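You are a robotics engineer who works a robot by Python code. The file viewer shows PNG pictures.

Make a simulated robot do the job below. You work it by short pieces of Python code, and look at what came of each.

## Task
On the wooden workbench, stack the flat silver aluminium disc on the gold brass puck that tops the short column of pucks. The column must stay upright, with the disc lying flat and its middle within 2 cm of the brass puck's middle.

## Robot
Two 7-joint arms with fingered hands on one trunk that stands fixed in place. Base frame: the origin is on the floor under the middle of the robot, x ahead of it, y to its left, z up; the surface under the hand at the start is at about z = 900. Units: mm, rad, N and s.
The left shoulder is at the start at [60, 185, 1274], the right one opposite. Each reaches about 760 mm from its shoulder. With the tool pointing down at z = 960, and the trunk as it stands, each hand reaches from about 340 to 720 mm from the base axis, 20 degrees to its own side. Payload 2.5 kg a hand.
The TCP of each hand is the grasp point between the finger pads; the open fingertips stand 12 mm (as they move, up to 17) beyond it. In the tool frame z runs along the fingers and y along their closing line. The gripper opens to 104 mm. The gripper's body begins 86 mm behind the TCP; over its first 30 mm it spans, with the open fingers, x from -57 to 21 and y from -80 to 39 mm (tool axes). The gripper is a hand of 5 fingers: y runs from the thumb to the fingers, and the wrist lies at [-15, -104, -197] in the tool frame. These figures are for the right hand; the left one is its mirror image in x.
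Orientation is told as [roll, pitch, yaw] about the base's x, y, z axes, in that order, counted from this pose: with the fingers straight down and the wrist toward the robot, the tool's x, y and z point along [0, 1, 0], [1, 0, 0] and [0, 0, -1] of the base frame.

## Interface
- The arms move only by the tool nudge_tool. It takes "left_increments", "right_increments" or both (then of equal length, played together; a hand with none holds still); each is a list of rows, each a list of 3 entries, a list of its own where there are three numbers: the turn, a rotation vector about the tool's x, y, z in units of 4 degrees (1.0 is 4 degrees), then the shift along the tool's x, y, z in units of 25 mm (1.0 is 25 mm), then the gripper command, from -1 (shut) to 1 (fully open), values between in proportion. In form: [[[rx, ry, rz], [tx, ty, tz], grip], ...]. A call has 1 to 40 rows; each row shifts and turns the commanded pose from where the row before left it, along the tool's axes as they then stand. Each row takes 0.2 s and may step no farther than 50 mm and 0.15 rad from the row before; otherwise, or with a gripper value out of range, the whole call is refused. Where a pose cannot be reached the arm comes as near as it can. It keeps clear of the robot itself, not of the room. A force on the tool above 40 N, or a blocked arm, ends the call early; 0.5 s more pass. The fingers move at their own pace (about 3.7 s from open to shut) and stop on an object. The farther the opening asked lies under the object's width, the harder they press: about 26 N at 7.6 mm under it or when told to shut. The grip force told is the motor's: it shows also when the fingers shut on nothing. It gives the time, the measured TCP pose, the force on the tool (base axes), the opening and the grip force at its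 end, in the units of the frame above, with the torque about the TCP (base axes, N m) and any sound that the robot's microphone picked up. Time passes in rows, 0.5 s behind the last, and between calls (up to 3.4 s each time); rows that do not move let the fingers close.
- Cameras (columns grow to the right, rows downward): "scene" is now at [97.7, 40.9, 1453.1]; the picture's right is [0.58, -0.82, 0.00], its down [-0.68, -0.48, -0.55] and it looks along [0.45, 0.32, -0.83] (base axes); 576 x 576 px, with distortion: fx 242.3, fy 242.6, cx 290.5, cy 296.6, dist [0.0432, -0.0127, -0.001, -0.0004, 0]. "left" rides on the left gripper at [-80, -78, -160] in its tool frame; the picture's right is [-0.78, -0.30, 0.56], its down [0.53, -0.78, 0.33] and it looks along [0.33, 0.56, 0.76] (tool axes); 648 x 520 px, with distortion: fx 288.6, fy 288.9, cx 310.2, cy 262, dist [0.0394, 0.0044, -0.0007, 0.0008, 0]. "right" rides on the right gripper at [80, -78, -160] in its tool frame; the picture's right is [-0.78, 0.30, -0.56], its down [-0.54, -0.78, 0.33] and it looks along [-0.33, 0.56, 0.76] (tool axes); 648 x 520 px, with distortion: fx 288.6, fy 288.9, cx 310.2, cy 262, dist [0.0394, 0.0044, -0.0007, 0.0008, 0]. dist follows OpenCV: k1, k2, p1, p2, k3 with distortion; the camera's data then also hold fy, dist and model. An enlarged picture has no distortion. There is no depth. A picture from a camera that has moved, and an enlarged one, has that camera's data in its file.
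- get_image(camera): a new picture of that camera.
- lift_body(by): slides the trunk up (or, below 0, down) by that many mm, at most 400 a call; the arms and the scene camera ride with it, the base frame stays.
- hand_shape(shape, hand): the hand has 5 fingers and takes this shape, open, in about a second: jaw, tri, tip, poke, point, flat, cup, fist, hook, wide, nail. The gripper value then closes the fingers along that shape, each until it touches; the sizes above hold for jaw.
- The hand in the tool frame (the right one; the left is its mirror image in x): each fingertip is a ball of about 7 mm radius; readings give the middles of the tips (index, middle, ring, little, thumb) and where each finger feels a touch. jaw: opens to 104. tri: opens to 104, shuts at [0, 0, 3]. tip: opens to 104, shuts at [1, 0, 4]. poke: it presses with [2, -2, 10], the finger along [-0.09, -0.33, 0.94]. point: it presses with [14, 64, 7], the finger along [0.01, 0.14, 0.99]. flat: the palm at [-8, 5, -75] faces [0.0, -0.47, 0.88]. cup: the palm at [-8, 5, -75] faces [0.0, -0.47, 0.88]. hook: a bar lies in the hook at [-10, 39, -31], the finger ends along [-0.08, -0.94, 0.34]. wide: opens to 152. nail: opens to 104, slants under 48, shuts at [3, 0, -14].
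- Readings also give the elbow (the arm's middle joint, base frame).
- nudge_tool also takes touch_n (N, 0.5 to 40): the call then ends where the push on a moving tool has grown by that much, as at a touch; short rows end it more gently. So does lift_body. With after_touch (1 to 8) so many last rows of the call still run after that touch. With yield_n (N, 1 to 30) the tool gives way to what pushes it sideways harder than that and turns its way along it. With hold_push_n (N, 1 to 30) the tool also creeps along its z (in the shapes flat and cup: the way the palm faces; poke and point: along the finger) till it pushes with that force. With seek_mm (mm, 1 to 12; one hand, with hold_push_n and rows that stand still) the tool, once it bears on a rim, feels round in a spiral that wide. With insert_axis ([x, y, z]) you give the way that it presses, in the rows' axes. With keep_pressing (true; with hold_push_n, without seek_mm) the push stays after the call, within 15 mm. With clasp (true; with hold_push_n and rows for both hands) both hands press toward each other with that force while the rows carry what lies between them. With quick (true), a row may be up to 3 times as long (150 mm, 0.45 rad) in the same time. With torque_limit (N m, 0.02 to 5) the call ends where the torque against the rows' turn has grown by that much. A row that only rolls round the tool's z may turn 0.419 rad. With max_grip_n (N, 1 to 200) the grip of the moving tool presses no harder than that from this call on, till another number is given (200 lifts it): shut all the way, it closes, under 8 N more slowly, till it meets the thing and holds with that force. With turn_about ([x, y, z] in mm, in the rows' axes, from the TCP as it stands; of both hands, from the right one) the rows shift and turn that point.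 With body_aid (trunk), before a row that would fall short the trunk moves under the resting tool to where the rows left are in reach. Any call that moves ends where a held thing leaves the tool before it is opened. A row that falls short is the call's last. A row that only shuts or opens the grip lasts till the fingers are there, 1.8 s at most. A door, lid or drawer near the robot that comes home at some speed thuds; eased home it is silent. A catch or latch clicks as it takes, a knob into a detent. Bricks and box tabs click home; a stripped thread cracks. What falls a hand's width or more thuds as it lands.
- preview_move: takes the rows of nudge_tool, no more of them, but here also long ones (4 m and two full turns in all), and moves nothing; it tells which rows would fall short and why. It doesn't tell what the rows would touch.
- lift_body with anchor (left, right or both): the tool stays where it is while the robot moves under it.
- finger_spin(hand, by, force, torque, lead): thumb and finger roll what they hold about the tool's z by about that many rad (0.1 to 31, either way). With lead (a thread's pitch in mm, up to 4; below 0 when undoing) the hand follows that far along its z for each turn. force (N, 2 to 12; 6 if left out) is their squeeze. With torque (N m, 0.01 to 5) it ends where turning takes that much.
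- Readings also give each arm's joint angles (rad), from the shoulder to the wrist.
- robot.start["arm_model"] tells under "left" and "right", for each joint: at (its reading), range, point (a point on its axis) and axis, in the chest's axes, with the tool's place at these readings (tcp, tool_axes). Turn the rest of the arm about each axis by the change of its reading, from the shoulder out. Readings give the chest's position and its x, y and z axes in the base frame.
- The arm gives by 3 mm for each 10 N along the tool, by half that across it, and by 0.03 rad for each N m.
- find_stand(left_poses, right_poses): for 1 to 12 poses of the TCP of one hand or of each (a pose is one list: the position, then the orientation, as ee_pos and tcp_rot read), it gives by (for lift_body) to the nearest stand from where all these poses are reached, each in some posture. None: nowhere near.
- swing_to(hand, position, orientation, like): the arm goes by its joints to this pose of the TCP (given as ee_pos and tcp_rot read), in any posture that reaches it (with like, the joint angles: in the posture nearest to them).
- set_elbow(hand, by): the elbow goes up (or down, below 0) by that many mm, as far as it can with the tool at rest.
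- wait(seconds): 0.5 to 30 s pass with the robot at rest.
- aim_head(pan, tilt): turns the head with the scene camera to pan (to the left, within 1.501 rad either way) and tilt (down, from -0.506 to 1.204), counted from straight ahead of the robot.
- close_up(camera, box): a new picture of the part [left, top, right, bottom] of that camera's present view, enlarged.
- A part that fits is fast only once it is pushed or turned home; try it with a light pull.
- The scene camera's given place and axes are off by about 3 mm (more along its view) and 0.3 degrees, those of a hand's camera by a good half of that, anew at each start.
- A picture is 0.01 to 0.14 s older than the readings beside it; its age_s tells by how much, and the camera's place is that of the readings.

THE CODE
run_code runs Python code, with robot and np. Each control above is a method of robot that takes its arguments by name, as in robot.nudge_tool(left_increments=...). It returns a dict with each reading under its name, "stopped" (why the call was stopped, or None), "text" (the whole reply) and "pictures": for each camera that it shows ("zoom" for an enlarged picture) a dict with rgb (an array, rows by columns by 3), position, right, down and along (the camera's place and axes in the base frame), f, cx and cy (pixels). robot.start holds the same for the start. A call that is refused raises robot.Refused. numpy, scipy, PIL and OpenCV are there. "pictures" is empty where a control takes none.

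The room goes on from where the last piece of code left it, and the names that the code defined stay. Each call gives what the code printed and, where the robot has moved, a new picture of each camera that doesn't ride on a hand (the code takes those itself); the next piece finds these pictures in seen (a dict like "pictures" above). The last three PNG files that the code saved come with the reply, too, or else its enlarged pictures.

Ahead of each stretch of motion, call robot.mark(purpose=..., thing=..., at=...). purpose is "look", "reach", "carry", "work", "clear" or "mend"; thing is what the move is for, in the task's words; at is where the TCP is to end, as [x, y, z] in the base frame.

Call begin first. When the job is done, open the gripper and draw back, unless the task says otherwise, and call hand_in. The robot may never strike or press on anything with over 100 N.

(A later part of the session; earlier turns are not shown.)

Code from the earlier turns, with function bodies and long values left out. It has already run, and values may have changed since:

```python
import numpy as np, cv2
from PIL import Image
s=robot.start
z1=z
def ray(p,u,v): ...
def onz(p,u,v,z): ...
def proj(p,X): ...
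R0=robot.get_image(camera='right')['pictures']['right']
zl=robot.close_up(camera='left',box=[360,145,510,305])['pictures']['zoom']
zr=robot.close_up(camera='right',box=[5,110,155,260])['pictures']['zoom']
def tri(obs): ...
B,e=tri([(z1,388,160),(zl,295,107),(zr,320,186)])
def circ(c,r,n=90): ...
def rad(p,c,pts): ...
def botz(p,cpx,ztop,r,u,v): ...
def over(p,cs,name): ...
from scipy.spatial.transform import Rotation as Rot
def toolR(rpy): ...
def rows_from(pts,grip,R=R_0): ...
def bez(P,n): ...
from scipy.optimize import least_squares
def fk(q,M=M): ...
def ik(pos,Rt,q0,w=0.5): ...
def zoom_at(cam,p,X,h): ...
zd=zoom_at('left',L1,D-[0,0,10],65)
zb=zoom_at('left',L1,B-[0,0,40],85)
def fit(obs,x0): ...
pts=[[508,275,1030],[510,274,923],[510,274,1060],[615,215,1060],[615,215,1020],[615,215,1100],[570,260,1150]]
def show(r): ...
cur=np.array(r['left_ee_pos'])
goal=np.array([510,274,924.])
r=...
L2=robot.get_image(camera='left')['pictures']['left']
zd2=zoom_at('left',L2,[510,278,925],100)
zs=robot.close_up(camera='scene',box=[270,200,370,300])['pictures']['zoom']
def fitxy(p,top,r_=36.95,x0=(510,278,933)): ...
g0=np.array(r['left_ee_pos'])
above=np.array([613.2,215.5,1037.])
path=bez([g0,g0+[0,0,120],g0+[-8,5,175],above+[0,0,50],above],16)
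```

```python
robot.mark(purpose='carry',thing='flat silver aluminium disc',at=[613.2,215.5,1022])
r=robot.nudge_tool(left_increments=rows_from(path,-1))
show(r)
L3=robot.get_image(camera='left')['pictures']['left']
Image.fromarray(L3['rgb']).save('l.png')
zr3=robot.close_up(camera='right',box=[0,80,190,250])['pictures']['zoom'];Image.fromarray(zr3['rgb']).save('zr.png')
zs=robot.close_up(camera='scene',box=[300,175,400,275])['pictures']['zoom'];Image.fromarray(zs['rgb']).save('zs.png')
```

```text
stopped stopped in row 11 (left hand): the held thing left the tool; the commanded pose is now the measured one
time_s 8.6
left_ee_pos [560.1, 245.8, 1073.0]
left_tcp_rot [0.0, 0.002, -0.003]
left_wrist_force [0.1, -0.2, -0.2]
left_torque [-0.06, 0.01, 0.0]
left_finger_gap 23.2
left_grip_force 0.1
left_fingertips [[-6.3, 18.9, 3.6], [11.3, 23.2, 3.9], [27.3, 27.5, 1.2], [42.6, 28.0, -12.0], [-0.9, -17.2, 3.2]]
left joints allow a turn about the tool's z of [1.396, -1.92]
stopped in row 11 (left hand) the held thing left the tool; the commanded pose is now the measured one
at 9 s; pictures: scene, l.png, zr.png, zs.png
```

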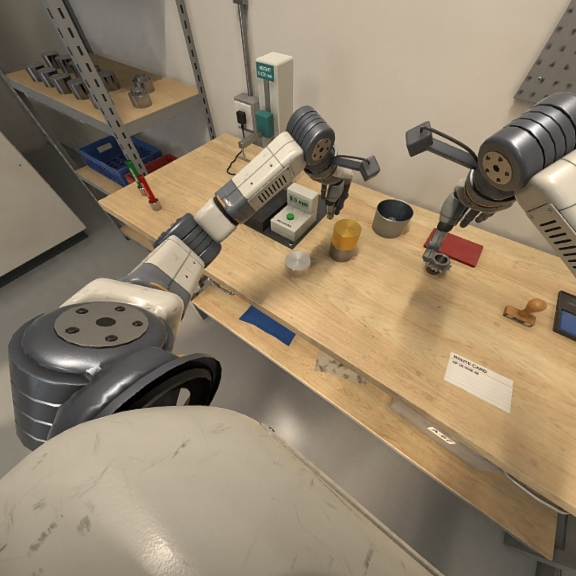

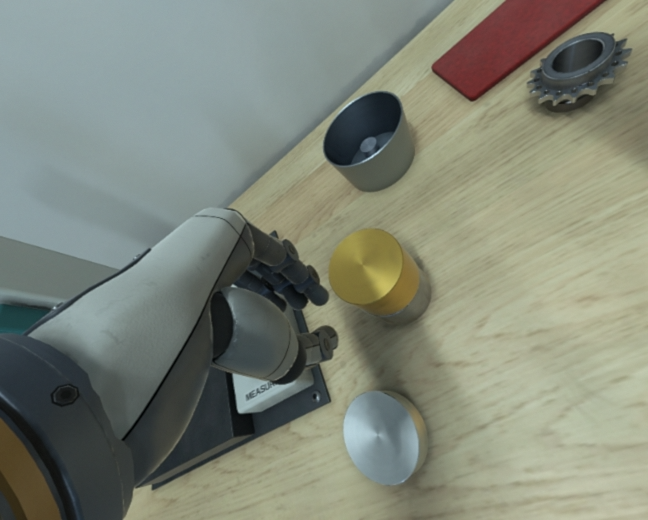

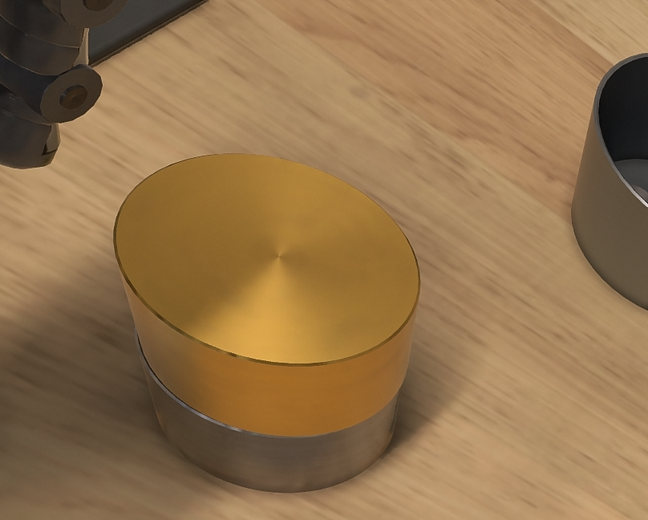

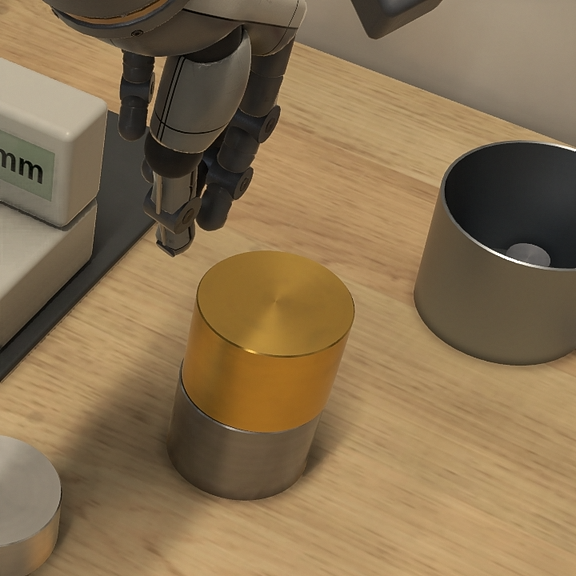

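```python
print(r['text'])
z4=robot.close_up(camera='scene',box=[280,200,380,300])['pictures']['zoom']
Image.fromarray(np.hstack([z1['rgb'],z4['rgb']])).save('cmp.png')
zr4=robot.close_up(camera='right',box=[5,110,155,260])['pictures']['zoom']
Image.fromarray(np.hstack([zr['rgb'],zr4['rgb']])).save('cmp2.png')
rr=robot.get_image(camera='left');print(rr['text'])
L3=rr['pictures']['left']
zd3=zoom_at('left',L3,[497,292,925],65);zb3=zoom_at('left',L3,B-[0,0,40],70)
Image.fromarray(np.hstack([zd3['rgb'],zb3['rgb']])).save('cmp3.png')
```

```text
time_s: 8.6
left_ee_pos: [560.1, 245.8, 1073.0]
left_tcp_rot: [0.0, 0.002, -0.003]
left_wrist_force: [0.1, -0.2, -0.2]
left_torque: [-0.06, 0.01, 0.0]
left_finger_gap: 23.2
left_grip_force: 0.1
left_shape: jaw
left_fingertips: [[-6.3, 18.9, 3.6], [11.3, 23.2, 3.9], [27.3, 27.5, 1.2], [42.6, 28.0, -12.0], [-0.9, -17.2, 3.2]]
left_joint angles: [0.92, 0.707, -0.559, 1.569, 0.745, -1.468, 0.414]
left_elbow: [241.1, 352.3, 1157.7]
right_ee_pos: [531.7, 17.2, 1140.3]
right_tcp_rot: [-0.001, -0.001, 0.0]
right_wrist_force: [0.2, 0.4, 0.9]
right_torque: [-0.04, 0.03, 0.0]
right_finger_gap: 103.6
right_grip_force: 0.1
right_shape: jaw
right_fingertips: [[5.9, 57.5, 3.1], [-11.2, 59.5, 4.1], [-28.3, 58.5, 0.1], [-42.8, 57.0, -18.5], [0.1, -59.0, 2.1]]
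right_joint angles: [1.421, 0.192, -1.134, 1.492, 0.77, -1.686, 1.072]
right_elbow: [328.3, -214.9, 1244.7]
left joints allow a turn about the tool's z of: [1.396, -1.92]
trunk travel left (down, up): [-669.0, 271.0]
chest position: [1.0, 0.2, 1274.8]
chest axes: [[1.0, 0.0, 0.0], [0.0, 1.0, 0.0], [0.0, 0.0, 1.0]]
head pan, tilt: [0.616, 0.983]
stopped in row 11 (left hand): the held thing left the tool; the commanded pose is now the measured one
taken
at 9 s; pictures: cmp.png, cmp2.png, cmp3.png
```

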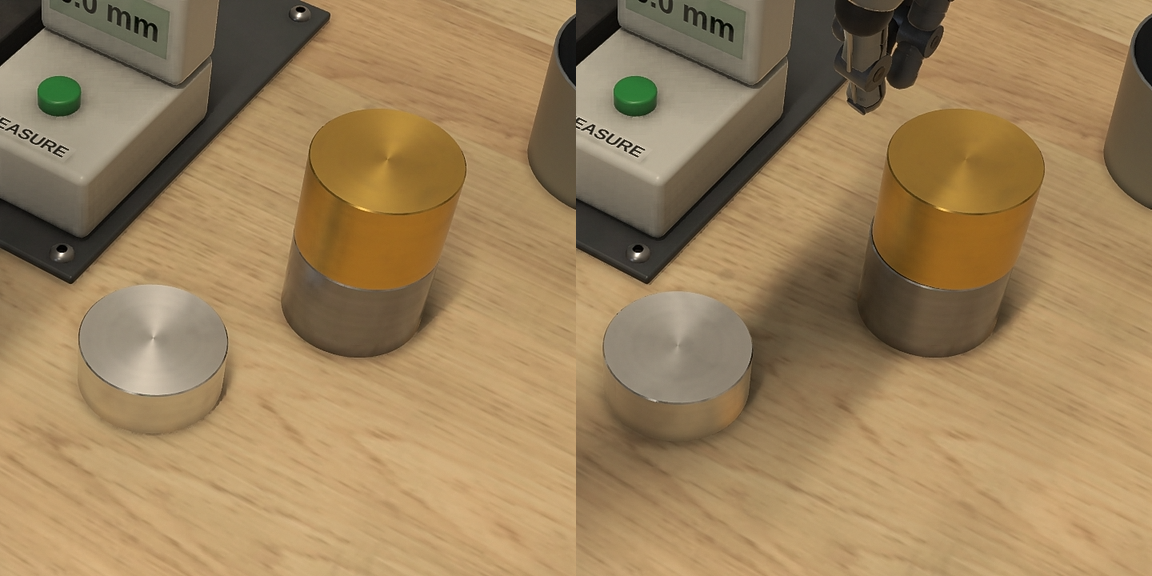

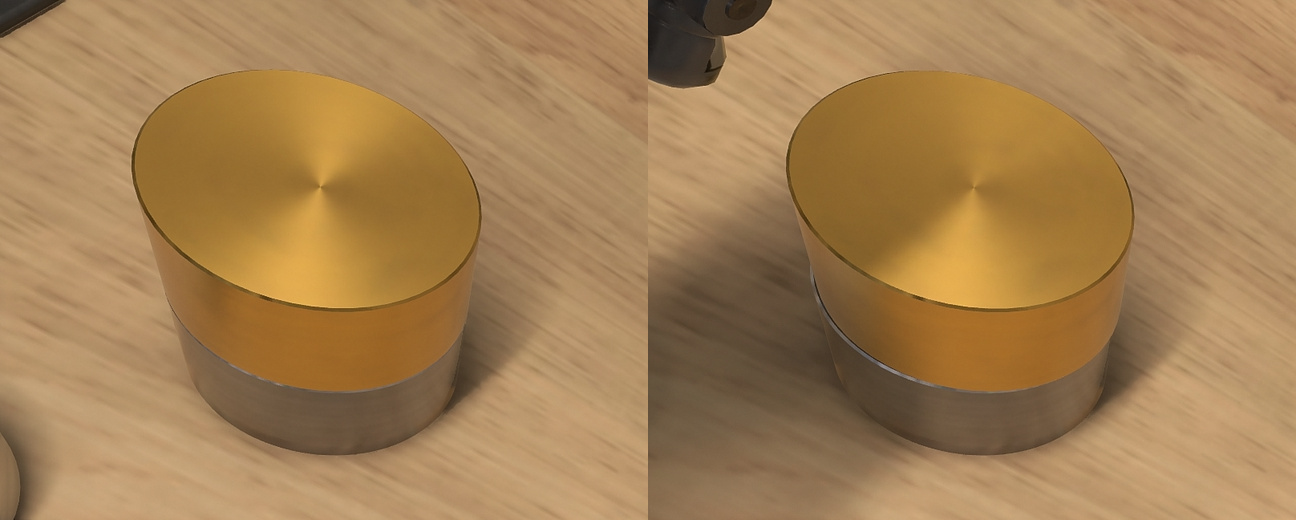

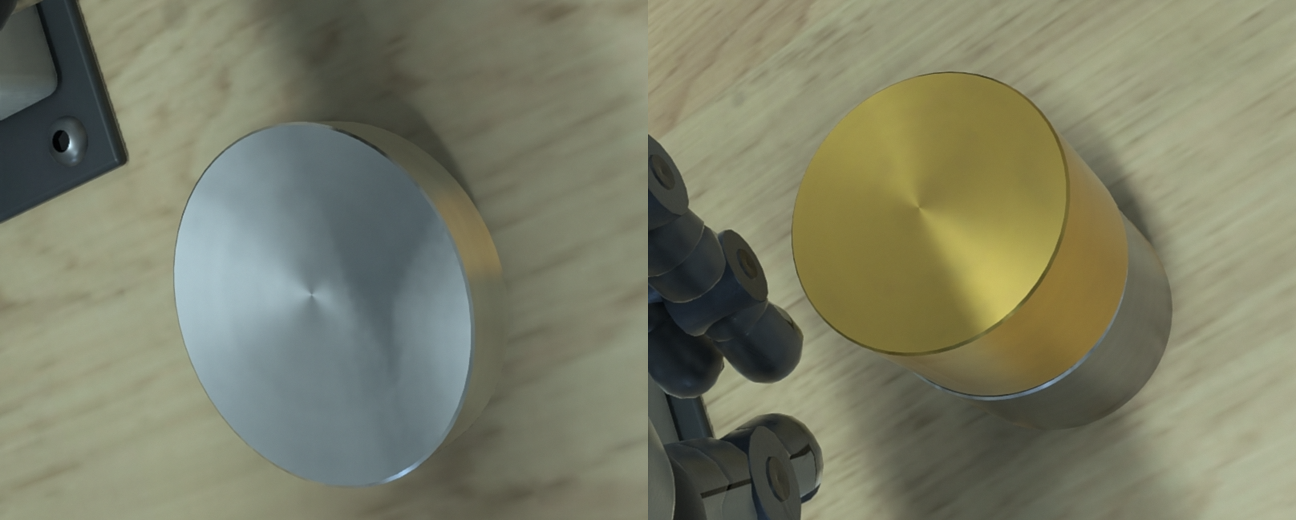

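```python
print('disc now',tri([(z4,678.5-576,345),(zd3,311.5,295.5)]))
for zz in (927,930,933): print(zz,onz(zd3,311.5,295.5,zz),onz(z4,102.5,345,zz),onz(z4,102.5,345,zz)-onz(z1,153.5,339,zz))
print('brass now',tri([(zr4,974-648,187),(zb3,919-648,207)]),tri([(z4,966-576,160),(zr4,974-648,187),(zb3,919-648,207)]))
print('brass before, left cam only',tri([(zl,295,107),(zb,268,194),(L2,264,95)]))
print('plate corner',tri([(zl,196,437),(zd,103,283),(zd3,127,161)]))
print('screw',tri([(zl,162,429),(zd,35,265),(zd3,61,141)]))
top2=[(345,117),(449,240),(425,160),(255,158),(415,358),(220,212)]
print(fit([(zd,[(174,260),(320,96),(479,255),(330,430),(215,375),(215,148),(430,388),(440,155)],[(517,270),(385,432),(470,392)],1),
 (zd2,top2,[(500,270),(470,370),(475,192)],1),
 (zl,[(255,400),(416,392),(330,468),(340,324)],[(345,483)],0.6)],[510,278,934,37,904]))
def over2(p,cs,sc=1.5):
    im=cv2.resize(np.ascontiguousarray(p['rgb']),None,fx=sc,fy=sc,interpolation=cv2.INTER_CUBIC)
    for P,col,sz in cs:
        for q in proj(p,P):
            q=(q+0.5)*sc-0.5
            if np.all(np.abs(q)<5000): cv2.circle(im,(int(round(q[0])),int(round(q[1]))),sz,col,-1)
    return im
Rg=toolR([0.001,-0.003,-0.001])
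tips=g0+np.array([[-5.8, 40.6, 3.9], [11.1, 42.7, 4.5], [27.7, 37.5, 0.5], [42.5, 35.7, -9.9], [0.3, -41.4, 2.7]])@Rg.T
tou=g0+np.array([[-4.7, 36.4, 4.9], [10.9, 37.5, 3.9], [25.1, 32.9, 0.0], [-0.3, -36.6, 2.6]])@Rg.T
Image.fromarray(over2(zd2,[(circ([509.9,278,933.3],37),(255,0,0),1),(circ([509.9,278,904.6],37),(255,0,0),1),(tips,(0,255,0),3),(tou,(255,255,0),3)])).save('o1.png')
R3=toolR(r['left_tcp_rot']);tips3=np.array(r['left_ee_pos'])+np.array(r['left_fingertips'])@R3.T
zt=robot.close_up(camera='left',box=[220,240,380,380])['pictures']['zoom']
Image.fromarray(over2(zt,[(tips3,(0,255,0),3)])).save('o2.png')
```

```text
disc now (array([491.82, 294.06, 936.71]), [0.62, 0.62])
927 [492.1  297.63 927.  ] [499.38 299.52 927.  ] [-18.13  18.56   0.  ]
930 [492.02 296.32 930.  ] [497.09 298.04 930.  ] [-18.03  18.45   0.  ]
933 [491.95 295.01 933.  ] [494.8  296.57 933.  ] [-17.92  18.35   0.  ]
brass now (array([ 611.19,  215.17, 1008.68]), [0.78, 0.78]) (array([ 611.56,  215.24, 1007.98]), [0.29, 0.77, 0.82])
brass before, left cam only (array([617.17, 219.18, 998.93]), [0.14, 0.33, 0.33])
plate corner (array([541.8 , 351.04, 897.97]), [0.37, 0.42, 0.76])
screw (array([552.15, 364.04, 909.  ]), [0.43, 0.71, 0.44])
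(array([511.86, 279.58, 926.8 ,  37.77, 897.13]), array([ 0.35,  0.16, -0.23,  0.26,  0.14,  0.42,  0.25, -0.65, -0.05,  0.16, -0.36,  0.07, -0.14,  0.35, -0.18,  0.15, -0.41,  0.01,  0.36,  0.14, -0.59,
        0.01, -0.42,  0.18, -0.51]))
at 9 s; pictures: o1.png, o2.png
```

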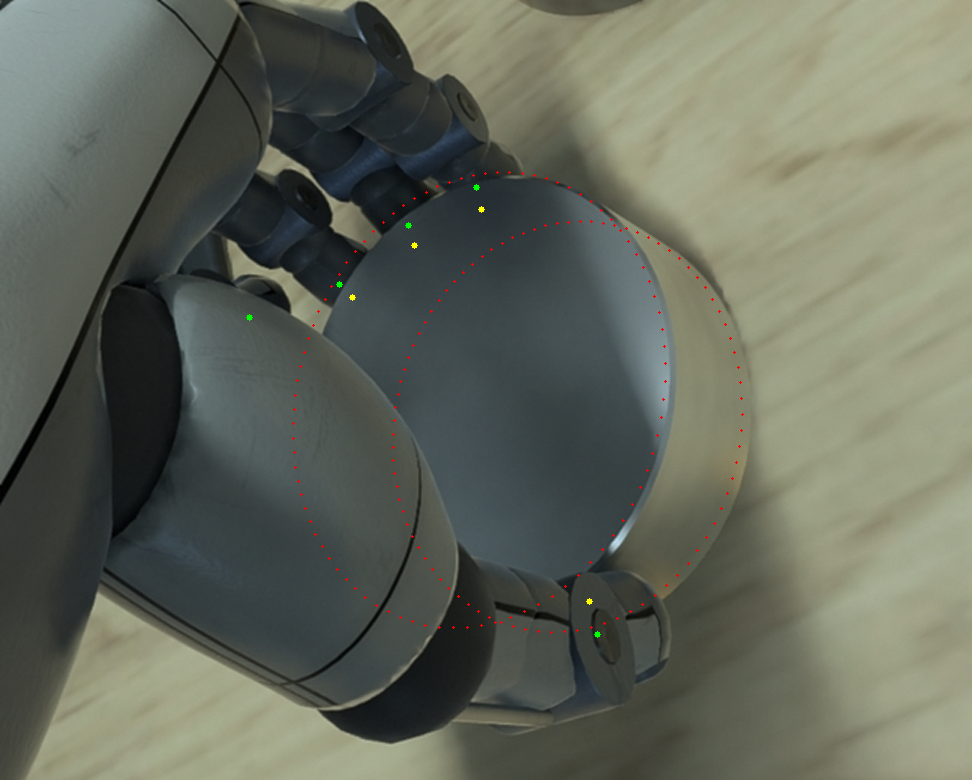

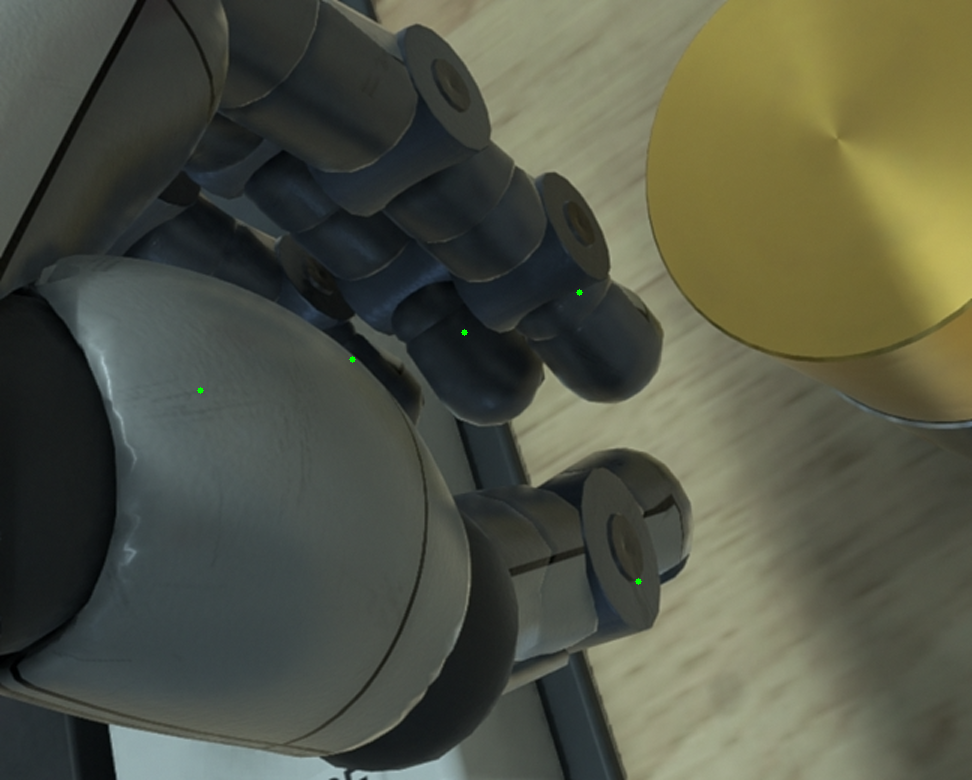

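```python
zb2=None
pics={'z1':(z1,'s'),'z4':(z4,'s'),'zl':(zl,'l'),'zd':(zd,'l'),'zb':(zb,'l'),'zd2':(zd2,'l'),'L2':(L2,'l'),'zd3':(zd3,'l'),'zb3':(zb3,'l'),'zr':(zr,'r'),'zr4':(zr4,'r'),'R0':(R0,'r')}
shot={'z1':0,'z4':0,'zl':1,'zd':2,'zb':2,'zd2':3,'L2':3,'zd3':4,'zb3':4,'zr':5,'zr4':5,'R0':5}
for k in ('zl','zd','zd2','zd3'): print(k,pics[k][0]['position'],np.round(pics[k][0]['along'],4).tolist())
def adj(p,e):
    A=np.stack([p['right'],p['down'],p['along']],1)
    A2=A@Rot.from_rotvec(e[3:]).as_matrix()
    q=dict(p);q['position']=p['position']+A@e[:3];q['right'],q['down'],q['along']=A2.T
    return q
names=['T','hd','rd','hc','rc','d1x','d1y','dgx','dgy','d2x','d2y','b1x','b1y','b2x','b2y','sx','sy','sz','cx','cy','cz','s2x','s2y']
v0=[902,29,37,98,37,510,278,510,278,493,296,614,219,615,218,551,363,910,541,350,903,810,365]
def res(x):
    V=dict(zip(names,x));n=len(names)
    E={c:x[n+6*i:n+6*i+6] for i,c in enumerate('slr')}
    S=x[n+18:].reshape(-1,6)
    sig={'s':np.array([2,2,4,.004,.004,.004]),'l':np.array([1.2,1.2,2.3,.0023,.0023,.0023]),'r':np.array([1.2,1.2,2.3,.0023,.0023,.0023])}
    ss=np.array([.3,.3,.3,.001,.001,.001])
    P={k:adj(p,E[c]*sig[c]+S[shot[k]]*ss) for k,(p,c) in pics.items()}
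    out=list(x[n:])
    def pt(k,u,v,X,sg=1.5): out.extend((proj(P[k],X)[0]-[u,v])/sg)
    def ci(k,pp,c,rr,sg=0.4): out.extend([(np.linalg.norm(onz(P[k],u,v,c[2])[:2]-c[:2])-rr)/sg for u,v in pp])
    T=V['T'];d1=np.array([V['d1x'],V['d1y'],T+V['hd']]);dg=np.array([V['dgx'],V['dgy'],T+V['hd']]);d2=np.array([V['d2x'],V['d2y'],T+V['hd']])
    b1=np.array([V['b1x'],V['b1y'],T+V['hc']]);b2=np.array([V['b2x'],V['b2y'],T+V['hc']])
    bot=lambda c:np.array([c[0],c[1],T])
    pt('z1',153.5,339,d1);pt('zl',332,395,d1);pt('z4',102.5,345,d2);pt('zd3',311.5,295.5,d2)
    pt('z1',388,160,b1);pt('zl',295,107,b1);pt('zr',320,186,b1);pt('zb',268,194,b1);pt('L2',264,95,b1,1)
    pt('z4',390,160,b2);pt('zr4',326,187,b2);pt('zb3',271,207,b2)
    sc=[V['sx'],V['sy'],V['sz']];co=[V['cx'],V['cy'],V['cz']];s2=[V['s2x'],V['s2y'],V['sz']]
    for a in [('zl',162,429),('zd',35,265),('zd3',61,141),('z1',62,248)]: pt(*a,sc)
    for a in [('zl',196,437),('zd',103,283),('zd3',127,161),('z1',73,279)]: pt(*a,co,4)
    pt('z1',300,10,s2);pt('zl',2,139,s2);pt('R0',70,44,s2,1)
    rd,rc=V['rd'],V['rc']
    ci('zd',[(174,260),(320,96),(479,255),(330,430),(215,375),(215,148),(430,388),(440,155)],d1,rd);ci('zd',[(517,270),(385,432),(470,392)],bot(d1),rd,.7)
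    ci('zl',[(255,400),(416,392),(330,468),(340,324)],d1,rd,.7);ci('z1',[(79,342),(228,340),(150,395),(155,285)],d1,rd,.7);ci('z1',[(148,434)],bot(d1),rd,.8)
    ci('zd2',top2,dg,rd);ci('zd2',[(500,270),(470,370),(475,192)],bot(dg),rd,.7)
    ci('zd3',[(174,275),(300,122),(476,325),(355,486)],d2,rd)
    ci('zb',[(161,240),(320,81),(395,150),(235,313),(340,270)],b1,rc);ci('zb',[(380,431),(497,320)],bot(b1),rc,.8)
    ci('zr',[(132,165),(481,215),(340,311),(275,70)],b1,rc);ci('zr',[(335,455)],bot(b1),rc,.8)
    ci('zb3',[(144,235),(302,72),(422,180),(265,356)],b2,rc)
    ci('z1',[(309,155),(466,168),(380,213),(390,109)],b1,rc,.7);ci('z1',[(352,356)],bot(b1),rc,.8)
    out.extend([(np.linalg.norm(t[:2]-dg[:2])-rd+0.5)/0.8 for t in tou])
    return np.array(out)
sol=least_squares(res,np.r_[v0,np.zeros(18+36)])
cov=np.linalg.inv(sol.jac.T@sol.jac)
for i,nm in enumerate(names): print(nm,round(sol.x[i],1),'+-',round(np.sqrt(cov[i,i]),1))
print(sol.x[len(names):].reshape(-1,6),2*sol.cost,len(sol.fun)-len(sol.x))
```

```text
zl [ 317.6  275.5 1397.8] [0.5558, 0.3348, -0.7609]
zd [ 431.2  193.8 1189.2] [0.5584, 0.336, -0.7585]
zd2 [ 432.   192.2 1084. ] [0.5587, 0.3336, -0.7594]
zd3 [ 484.6  164.2 1232.3] [0.5556, 0.3343, -0.7613]
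T 899.4 +- 1.7
hd 29.0 +- 0.7
rd 37.4 +- 0.2
hc 98.9 +- 0.8
rc 37.4 +- 0.2
d1x 510.9 +- 0.7
d1y 280.1 +- 0.9
dgx 510.4 +- 0.4
dgy 279.7 +- 0.9
d2x 492.2 +- 0.8
d2y 298.1 +- 1.0
b1x 616.3 +- 0.9
b1y 220.0 +- 0.9
b2x 617.3 +- 0.9
b2y 219.0 +- 0.9
sx 552.2 +- 0.9
sy 365.3 +- 1.3
sz 908.7 +- 2.0
cx 540.8 +- 1.5
cy 350.5 +- 2.1
cz 901.2 +- 3.8
s2x 810.2 +- 1.9
s2y 366.4 +- 1.5
[[-0.46  0.76 -0.56 -0.85 -0.53 -0.75]
 [-0.33  0.75  0.31  0.11 -0.17  0.74]
 [ 0.37 -0.55  0.19  0.29  0.2   0.32]
 [-0.07  0.11 -0.04 -0.21 -0.13 -0.19]
 [ 0.07 -0.16 -0.05  0.4   0.14  0.11]
 [ 0.69 -0.    0.07 -0.12  0.68  0.04]
 [-0.24  0.31 -0.11 -0.22 -0.28  0.05]
 [-0.61  0.05  0.13 -0.02 -0.62  0.12]
 [ 0.09 -0.14  0.02  0.13  0.09  0.14]] 31.163776373170023 81
at 9 s; pictures: none, as the robot has not moved
```

```python
cur=np.array(r['left_ee_pos'])
goal=np.array([492.0,295.3,915.])
mid=goal+[0,0,37]
path=bez([cur,[505,286,1073],[492,295.3,1040],mid],17)
rows=rows_from(path,0.86)
print(robot.preview_move(left_increments=rows+rows_from([mid,goal],0.86))['text'])
robot.mark(purpose='mend',thing='flat silver aluminium disc',at=list(map(float,goal)))
r=robot.nudge_tool(left_increments=rows,max_grip_n=200)
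show(r)
if r['stopped'] is None and r['left_finger_gap']>88:
    cur=np.array(r['left_ee_pos'])
    r=robot.nudge_tool(left_increments=rows_from(np.linspace(cur,goal,9),0.86),touch_n=4)
    show(r)
L4=robot.get_image(camera='left')['pictures']['left']
zd4=zoom_at('left',L4,[492,298,920],100)
Image.fromarray(zd4['rgb']).save('zd.png')
zs=robot.close_up(camera='scene',box=[255,205,355,305])['pictures']['zoom'];Image.fromarray(zs['rgb']).save('zs.png')
```

```text
every row is in reach
left fingertips at the last pose, as now bent (base frame): [[500.0, 290.0, 911.0], [506.0, 307.0, 911.0], [508.0, 323.0, 915.0], [511.0, 339.0, 927.0], [483.0, 296.0, 912.0]]
stopped None
time_s 13.0
left_ee_pos [492.5, 296.0, 951.5]
left_tcp_rot [0.0, 0.0, -0.001]
left_wrist_force [-0.8, -0.1, 0.1]
left_torque [0.02, -0.02, 0.05]
left_finger_gap 94.6
left_grip_force 0.0
left_fingertips [[-6.2, 54.8, 3.3], [11.3, 54.6, 4.4], [27.7, 55.7, 0.1], [43.4, 53.5, -17.3], [0.1, -56.2, 2.1]]
left joints allow a turn about the tool's z of [1.745, -2.618]
stopped None
time_s 15.0
left_ee_pos [493.3, 294.6, 915.6]
left_tcp_rot [0.0, 0.0, -0.001]
left_wrist_force [0.7, -0.5, -0.1]
left_torque [0.0, -0.03, 0.02]
left_finger_gap 94.6
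left_grip_force 0.0
left_fingertips [[-6.2, 54.8, 3.3], [11.3, 54.6, 4.4], [27.7, 55.7, 0.1], [43.4, 53.5, -17.3], [0.1, -56.2, 2.1]]
left joints allow a turn about the tool's z of [1.571, -2.443]
at 15 s; pictures: scene, zd.png, zs.png
```

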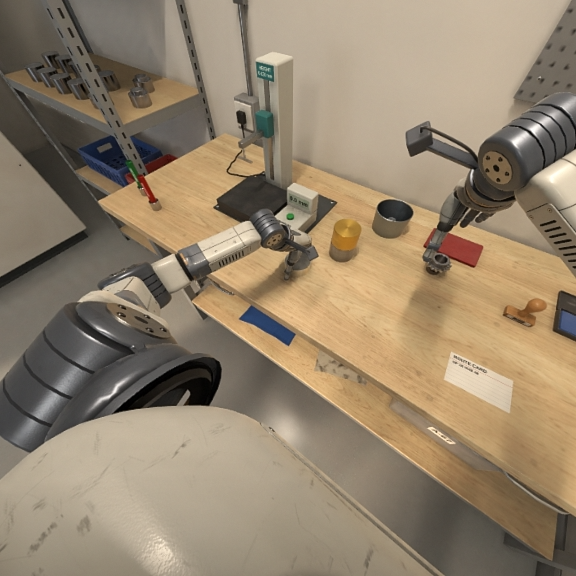

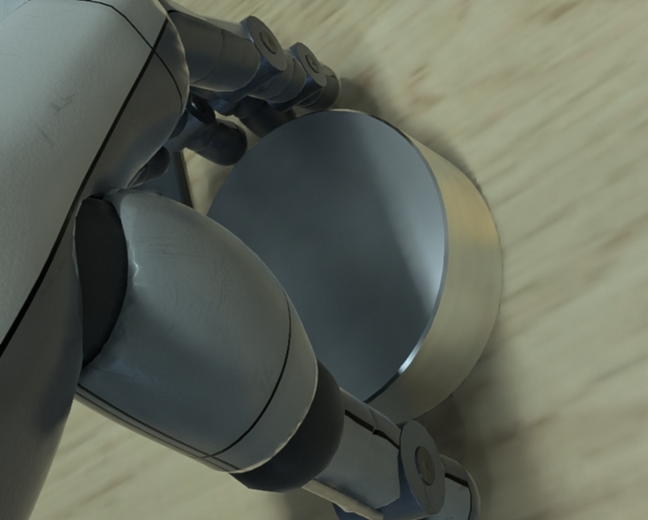

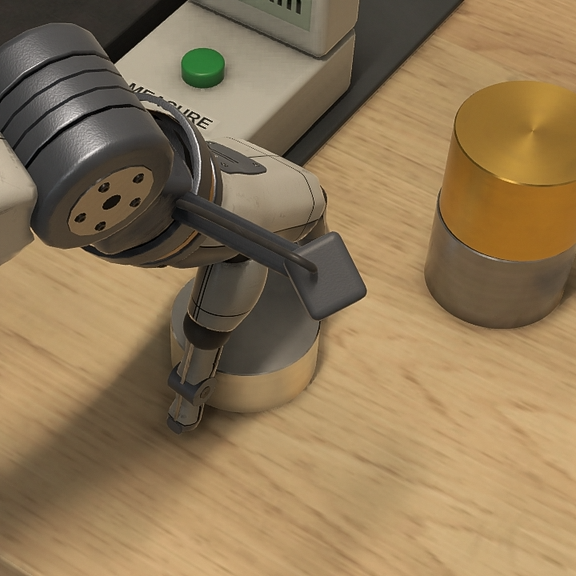

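```python
robot.mark(purpose='mend',thing='flat silver aluminium disc',at=[492,295.3,927])
r=robot.nudge_tool(left_increments=[[[0,0,0],[0,0,0],-1]]*2,max_grip_n=200)
show(r);rg=r
box=[200,225,440,425]
za=robot.close_up(camera='left',box=box)['pictures']['zoom']
if r['stopped'] is None and 62<r['left_finger_gap']<77:
    r=robot.nudge_tool(left_increments=[[[0,0,0],[0,0,-d/25],-1] for d in (2,4,4,2)])
    show(r)
zc=robot.close_up(camera='left',box=box)['pictures']['zoom']
Image.fromarray(np.hstack([za['rgb'],zc['rgb']])).save('cmp.png')
zs=robot.close_up(camera='scene',box=[255,205,355,305])['pictures']['zoom'];Image.fromarray(zs['rgb']).save('zs.png')
```

```text
stopped None
time_s 17.1
left_ee_pos [493.3, 294.7, 915.5]
left_tcp_rot [0.001, 0.0, -0.001]
left_wrist_force [-0.2, 0.0, 0.3]
left_torque [0.04, -0.03, -0.01]
left_finger_gap 69.0
left_grip_force 25.9
left_fingertips [[-5.9, 40.4, 3.8], [10.7, 42.8, 3.6], [28.2, 36.1, -1.0], [42.6, 36.8, -11.8], [-0.3, -42.3, 3.9]]
left_mean force [-0.26, 0.0, -0.42]
left_touch [[-6.4, 36.9, 4.4], [9.3, 36.6, 3.2], [25.2, 31.9, -1.0], None, [-0.2, -37.5, 4.2]]
right_mean force [-0.15, 0.06, 0.08]
left joints allow a turn about the tool's z of [1.571, -2.443]
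stopped None
time_s 18.4
left_ee_pos [491.2, 295.7, 925.9]
left_tcp_rot [0.0, 0.0, -0.001]
left_wrist_force [0.2, -0.9, -2.4]
left_torque [0.02, -0.01, 0.01]
left_finger_gap 69.0
left_grip_force 25.9
left_fingertips [[-6.1, 39.7, 4.1], [11.3, 41.0, 3.7], [28.0, 34.7, 1.5], [42.6, 36.8, -11.8], [-0.3, -42.3, 3.9]]
left_touch [[-5.2, 35.8, 4.3], [9.8, 36.8, 3.7], [25.0, 30.8, 1.3], None, [-0.9, -37.3, 3.3]]
left joints allow a turn about the tool's z of [1.745, -2.443]
at 18 s; pictures: scene, cmp.png, zs.png
```

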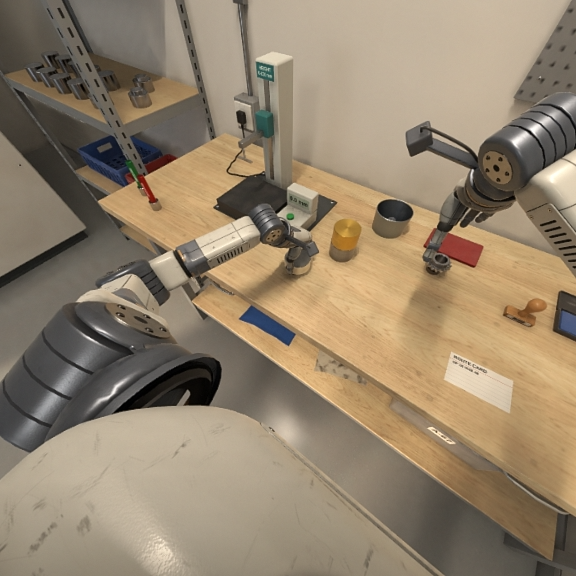

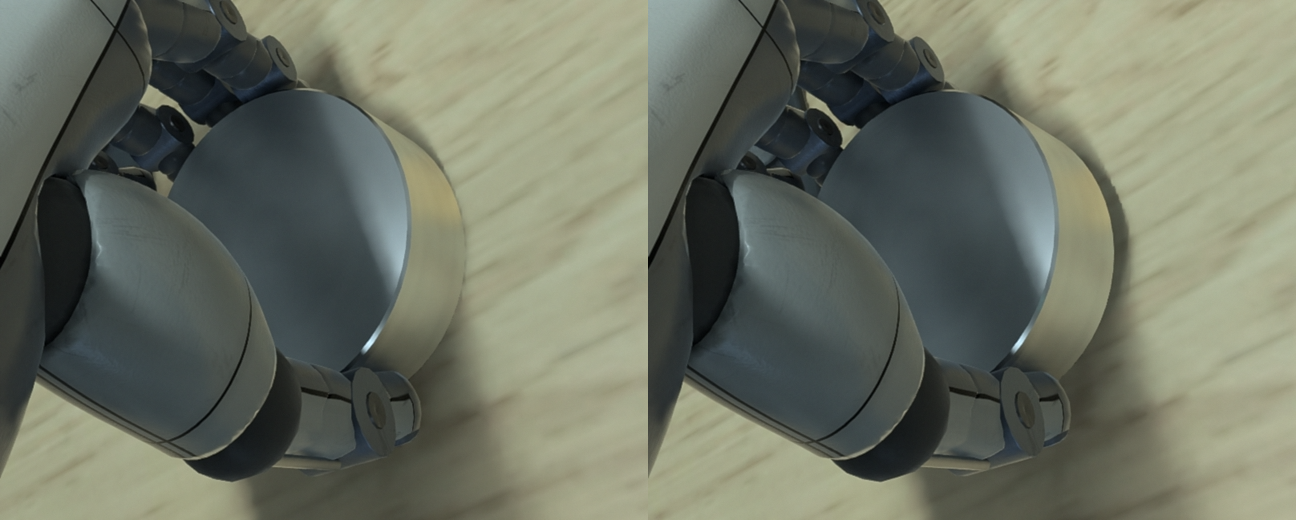

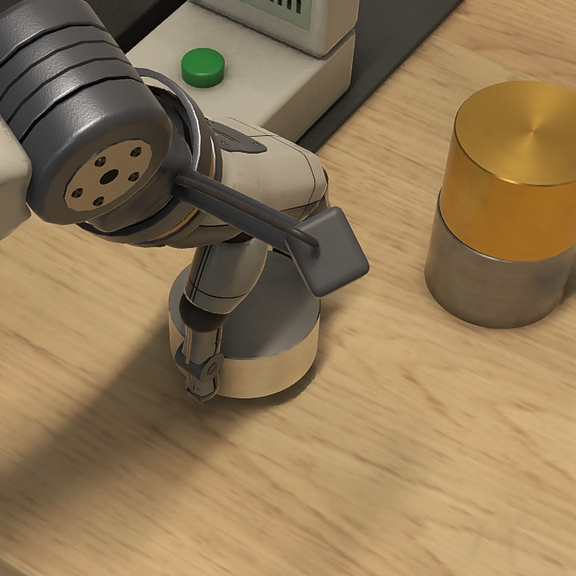

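```python
ze=robot.close_up(camera='left',box=box)['pictures']['zoom']
def shift(a,b):
    f=lambda p:cv2.cvtColor(np.ascontiguousarray(p['rgb']),cv2.COLOR_RGB2LAB)[:,:,2].astype(np.float32)
    A,Bm=f(a),f(b)
    m=cv2.matchTemplate(Bm[100:360,300:470],A[130:330,330:440],cv2.TM_CCOEFF_NORMED)
    _,v,_,l=cv2.minMaxLoc(m);return np.array(l)-30,v
print(shift(za,zc),shift(za,ze))
cur=np.array(r['left_ee_pos'])
above=np.array([617.4,215.5,1026.])
path=bez([cur,cur+[2,-1,100],cur+[15,-10,150],above+[-3,2,40],above],20)
for p in path: print(p,'side gap',round(np.linalg.norm(p[:2]+[-0.5,3.5]-[617.3,219])-75-20,1),'bottom over top',round(p[2]-16-998.3,1))
if np.abs(shift(za,ze)[0]).max()<=4:
    robot.mark(purpose='carry',thing='flat silver aluminium disc',at=[617.4,215.5,1014.4])
    r=robot.nudge_tool(left_increments=rows_from(path,-1))
    show(r)
zf=robot.close_up(camera='left',box=box)['pictures']['zoom'];print(shift(za,zf))
Image.fromarray(zf['rgb']).save('l.png')
zr3=robot.close_up(camera='right',box=[0,80,190,250])['pictures']['zoom'];Image.fromarray(zr3['rgb']).save('zr.png')
zs=robot.close_up(camera='scene',box=[300,175,400,275])['pictures']['zoom'];Image.fromarray(zs['rgb']).save('zs.png')
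```

```text
(array([0, 1]), 0.9918165802955627) (array([0, 1]), 0.9917389750480652)
[491.2 295.7 925.9] side gap 54.9 bottom over top -88.4
[491.23 295.68 927.45] side gap 54.8 bottom over top -86.9
[491.34 295.63 932.05] side gap 54.7 bottom over top -82.2
[491.58 295.49 939.59] side gap 54.4 bottom over top -74.7
[492.05 295.21 949.89] side gap 53.9 bottom over top -64.4
[492.95 294.64 962.65] side gap 52.8 bottom over top -51.6
[494.65 293.56 977.51] side gap 50.8 bottom over top -36.8
[497.74 291.58 993.92] side gap 47.1 bottom over top -20.4
[ 503.09  288.15 1010.98] side gap 40.8 bottom over top -3.3
[ 511.65  282.67 1027.19] side gap 30.6 bottom over top 12.9
[ 523.76  274.94 1040.53] side gap 16.3 bottom over top 26.2
[ 538.44  265.59 1049.56] side gap -1.2 bottom over top 35.3
[ 554.11  255.63 1054.24] side gap -19.7 bottom over top 39.9
[ 569.45  245.9  1055.34] side gap -37.9 bottom over top 41.0
[ 583.57  236.95 1053.66] side gap -54.6 bottom over top 39.4
[ 595.81  229.2  1049.84] side gap -69.1 bottom over top 35.5
[ 605.6   223.   1044.43] side gap -80.7 bottom over top 30.1
[ 612.42  218.68 1038.07] side gap -88.7 bottom over top 23.8
[ 616.04  216.37 1031.9 ] side gap -93.0 bottom over top 17.6
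[ 617.22  215.61 1027.53] side gap -94.4 bottom over top 13.2
[ 617.4  215.5 1026. ] side gap -94.6 bottom over top 11.7
stopped None
time_s 22.8
left_ee_pos [617.9, 213.7, 1027.8]
left_tcp_rot [0.0, 0.002, -0.003]
left_wrist_force [0.4, -0.2, -4.0]
left_torque [-0.04, 0.04, -0.02]
left_finger_gap 67.2
left_grip_force 26.5
left_fingertips [[-6.1, 39.7, 4.1], [11.1, 41.0, 4.0], [28.0, 34.5, -0.3], [42.6, 36.8, -11.8], [-0.4, -42.2, 3.2]]
left_touch [[-5.3, 36.2, 4.8], [9.8, 36.2, 3.1], [24.1, 30.4, 0.0], None, [-0.3, -37.1, 2.9]]
left joints allow a turn about the tool's z of [0.873, -1.222]
(array([0, 2]), 0.9663167595863342)
at 23 s; pictures: scene, l.png, zr.png, zs.png
```

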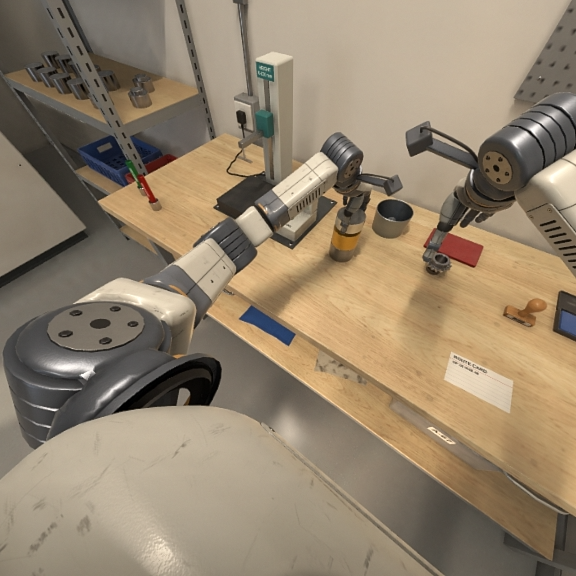

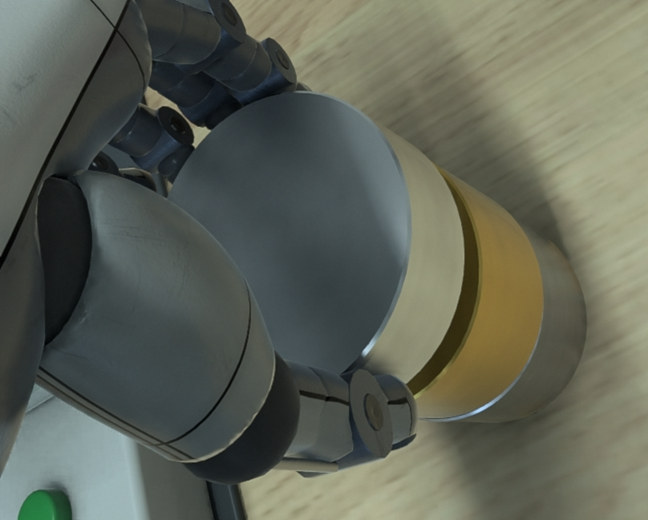

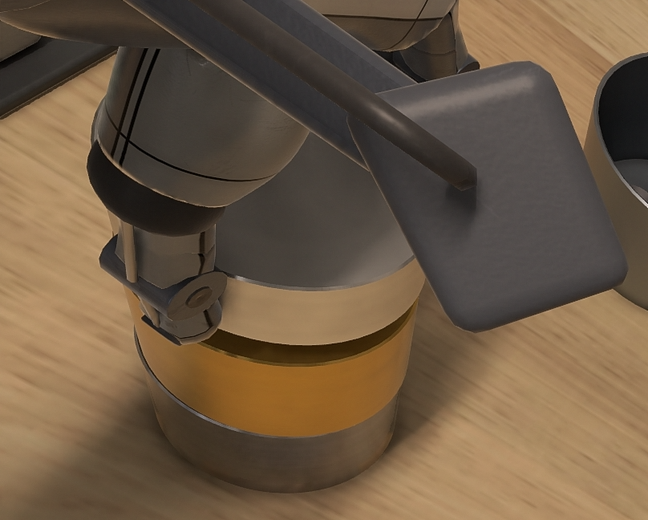

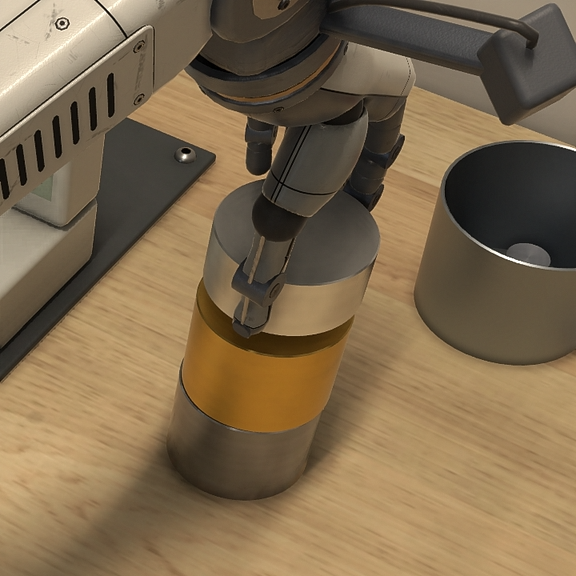

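```python
robot.mark(purpose='carry',thing='flat silver aluminium disc',at=[617.4,215.5,1014.4])
steps=np.array([[0,0,0],[-.2,.7,-3],[-.2,.7,-3],[-.1,.5,-3],[0,0,-2]]+[[0,0,-1.25]]*8)
r=robot.nudge_tool(left_increments=rows_from(np.cumsum(steps,0),-1),touch_n=3.5)
show(r)
zr3=robot.close_up(camera='right',box=[0,80,190,250])['pictures']['zoom'];Image.fromarray(zr3['rgb']).save('zr.png')
zs=robot.close_up(camera='scene',box=[300,175,400,275])['pictures']['zoom'];Image.fromarray(zs['rgb']).save('zs.png')
zf=robot.close_up(camera='left',box=box)['pictures']['zoom'];Image.fromarray(zf['rgb']).save('l.png')
```

```text
stopped stopped in row 9 (left hand): the force on the tool changed by as much as was asked; the commanded pose now lies on the row's line, as far along as the tool got
time_s 25.1
left_ee_pos [616.0, 215.1, 1014.6]
left_tcp_rot [0.0, 0.0, -0.003]
left_wrist_force [1.2, 0.7, -2.0]
left_torque [-0.02, 0.01, 0.0]
left_finger_gap 67.2
left_grip_force 25.9
left_fingertips [[-6.1, 39.7, 4.1], [11.1, 41.0, 4.0], [28.0, 34.5, -0.3], [42.6, 36.8, -11.8], [-0.4, -42.2, 3.2]]
left_touch [[-4.4, 35.4, 3.4], [11.1, 36.2, 4.5], [25.0, 30.4, -0.1], None, [-0.5, -37.3, 3.6]]
left joints allow a turn about the tool's z of [0.873, -1.222]
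stopped in row 9 (left hand) the force on the tool changed by as much as was asked; the commanded pose now lies on the row's line, as far along as the tool got
at 25 s; pictures: scene, zr.png, zs.png, l.png
```

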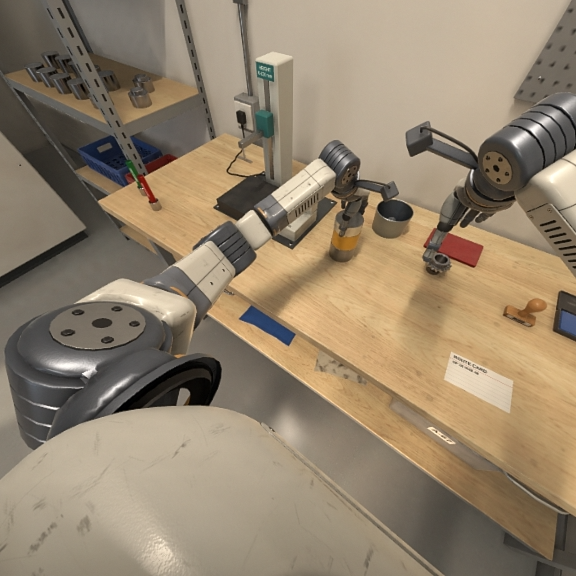

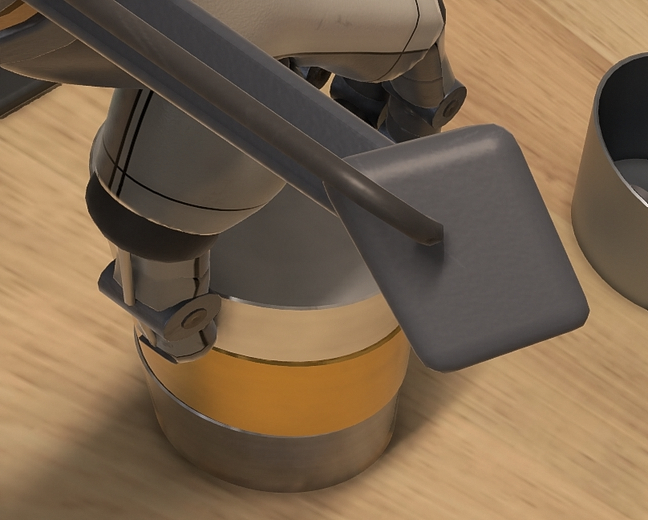

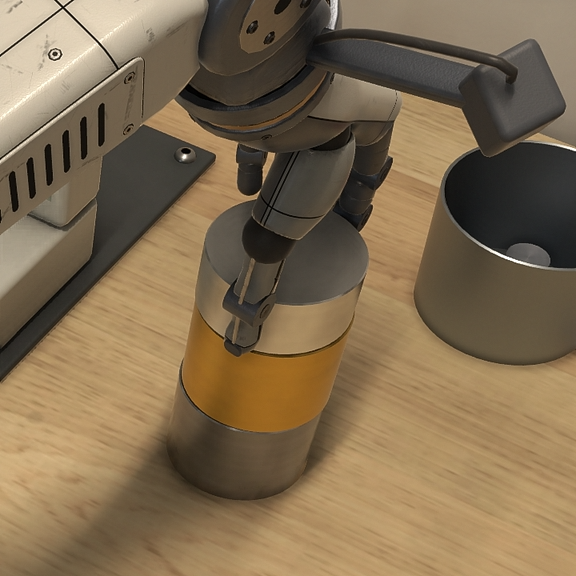

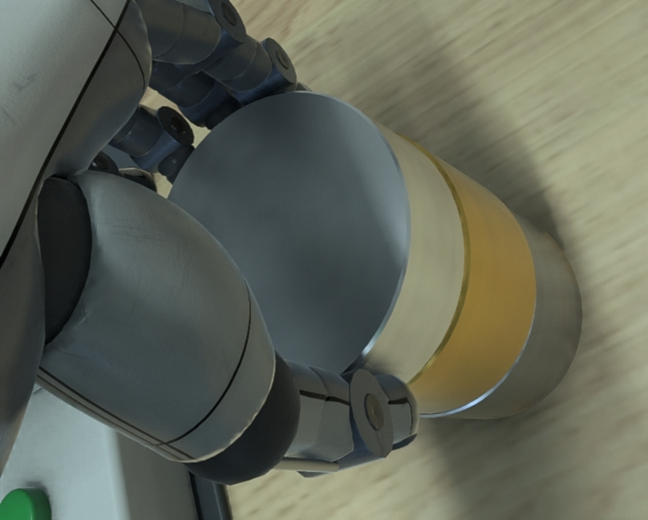

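```python
cur=np.array(r['left_ee_pos']);end=np.array([560,260,1130.])
path=bez([cur,cur+[0,0,70],cur+[0,0,100],end],10)
print(path)
print(robot.preview_move(left_increments=rows_from(path,1))['text'])
robot.mark(purpose='clear',thing='flat silver aluminium disc',at=list(map(float,end)))
r=robot.nudge_tool(left_increments=[[[0,0,0],[0,0,0],1]])
show(r)
if r['left_finger_gap']>90:
    r=robot.nudge_tool(left_increments=rows_from(path,1))
    show(r)
zr5=robot.close_up(camera='right',box=[0,80,190,250])['pictures']['zoom'];Image.fromarray(zr5['rgb']).save('zr.png')
zs5=robot.close_up(camera='scene',box=[300,175,400,275])['pictures']['zoom'];Image.fromarray(zs5['rgb']).save('zs.png')
L5=robot.get_image(camera='left')['pictures']['left']
zl5=zoom_at('left',L5,[617,219,980],75);Image.fromarray(zl5['rgb']).save('l.png')
```

```text
[[ 616.    215.1  1014.6 ]
 [ 616.    215.1  1018.39]
 [ 615.98  215.12 1029.4 ]
 [ 615.74  215.31 1046.54]
 [ 614.43  216.36 1068.07]
 [ 609.61  220.22 1091.13]
 [ 598.34  229.26 1109.96]
 [ 583.84  240.89 1120.83]
 [ 571.21  251.01 1126.45]
 [ 562.89  257.68 1129.18]
 [ 560.    260.   1130.  ]]
every row is in reach
left fingertips at the last pose, as now bent (base frame): [[601.0, 255.0, 1126.0], [602.0, 273.0, 1126.0], [596.0, 289.0, 1130.0], [597.0, 304.0, 1142.0], [519.0, 261.0, 1127.0]]
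stopped None
time_s 26.6
left_ee_pos [616.0, 215.1, 1014.5]
left_tcp_rot [0.0, 0.0, -0.003]
left_wrist_force [0.4, 0.4, 0.3]
left_torque [-0.02, 0.0, -0.04]
left_finger_gap 96.8
left_grip_force 0.1
left_fingertips [[-6.0, 57.0, 2.6], [12.2, 58.8, 3.5], [28.0, 59.1, 0.5], [42.0, 53.7, -18.6], [0.4, -60.7, 0.7]]
left_mean force [0.11, -0.04, -0.24]
right_mean force [-0.02, 0.19, -0.06]
left joints allow a turn about the tool's z of [0.873, -1.222]
stopped None
time_s 29.5
left_ee_pos [561.5, 259.4, 1130.4]
left_tcp_rot [0.0, 0.0, -0.003]
left_wrist_force [-0.5, 1.0, -0.5]
left_torque [0.01, -0.01, 0.03]
left_finger_gap 96.8
left_grip_force 0.0
left_fingertips [[-6.0, 57.0, 2.6], [12.2, 58.8, 3.5], [28.0, 59.1, 0.5], [43.7, 54.3, -17.7], [0.4, -60.7, 0.7]]
left joints allow a turn about the tool's z of [1.222, -1.92]
at 32 s; pictures: scene, zr.png, zs.png, l.png
```

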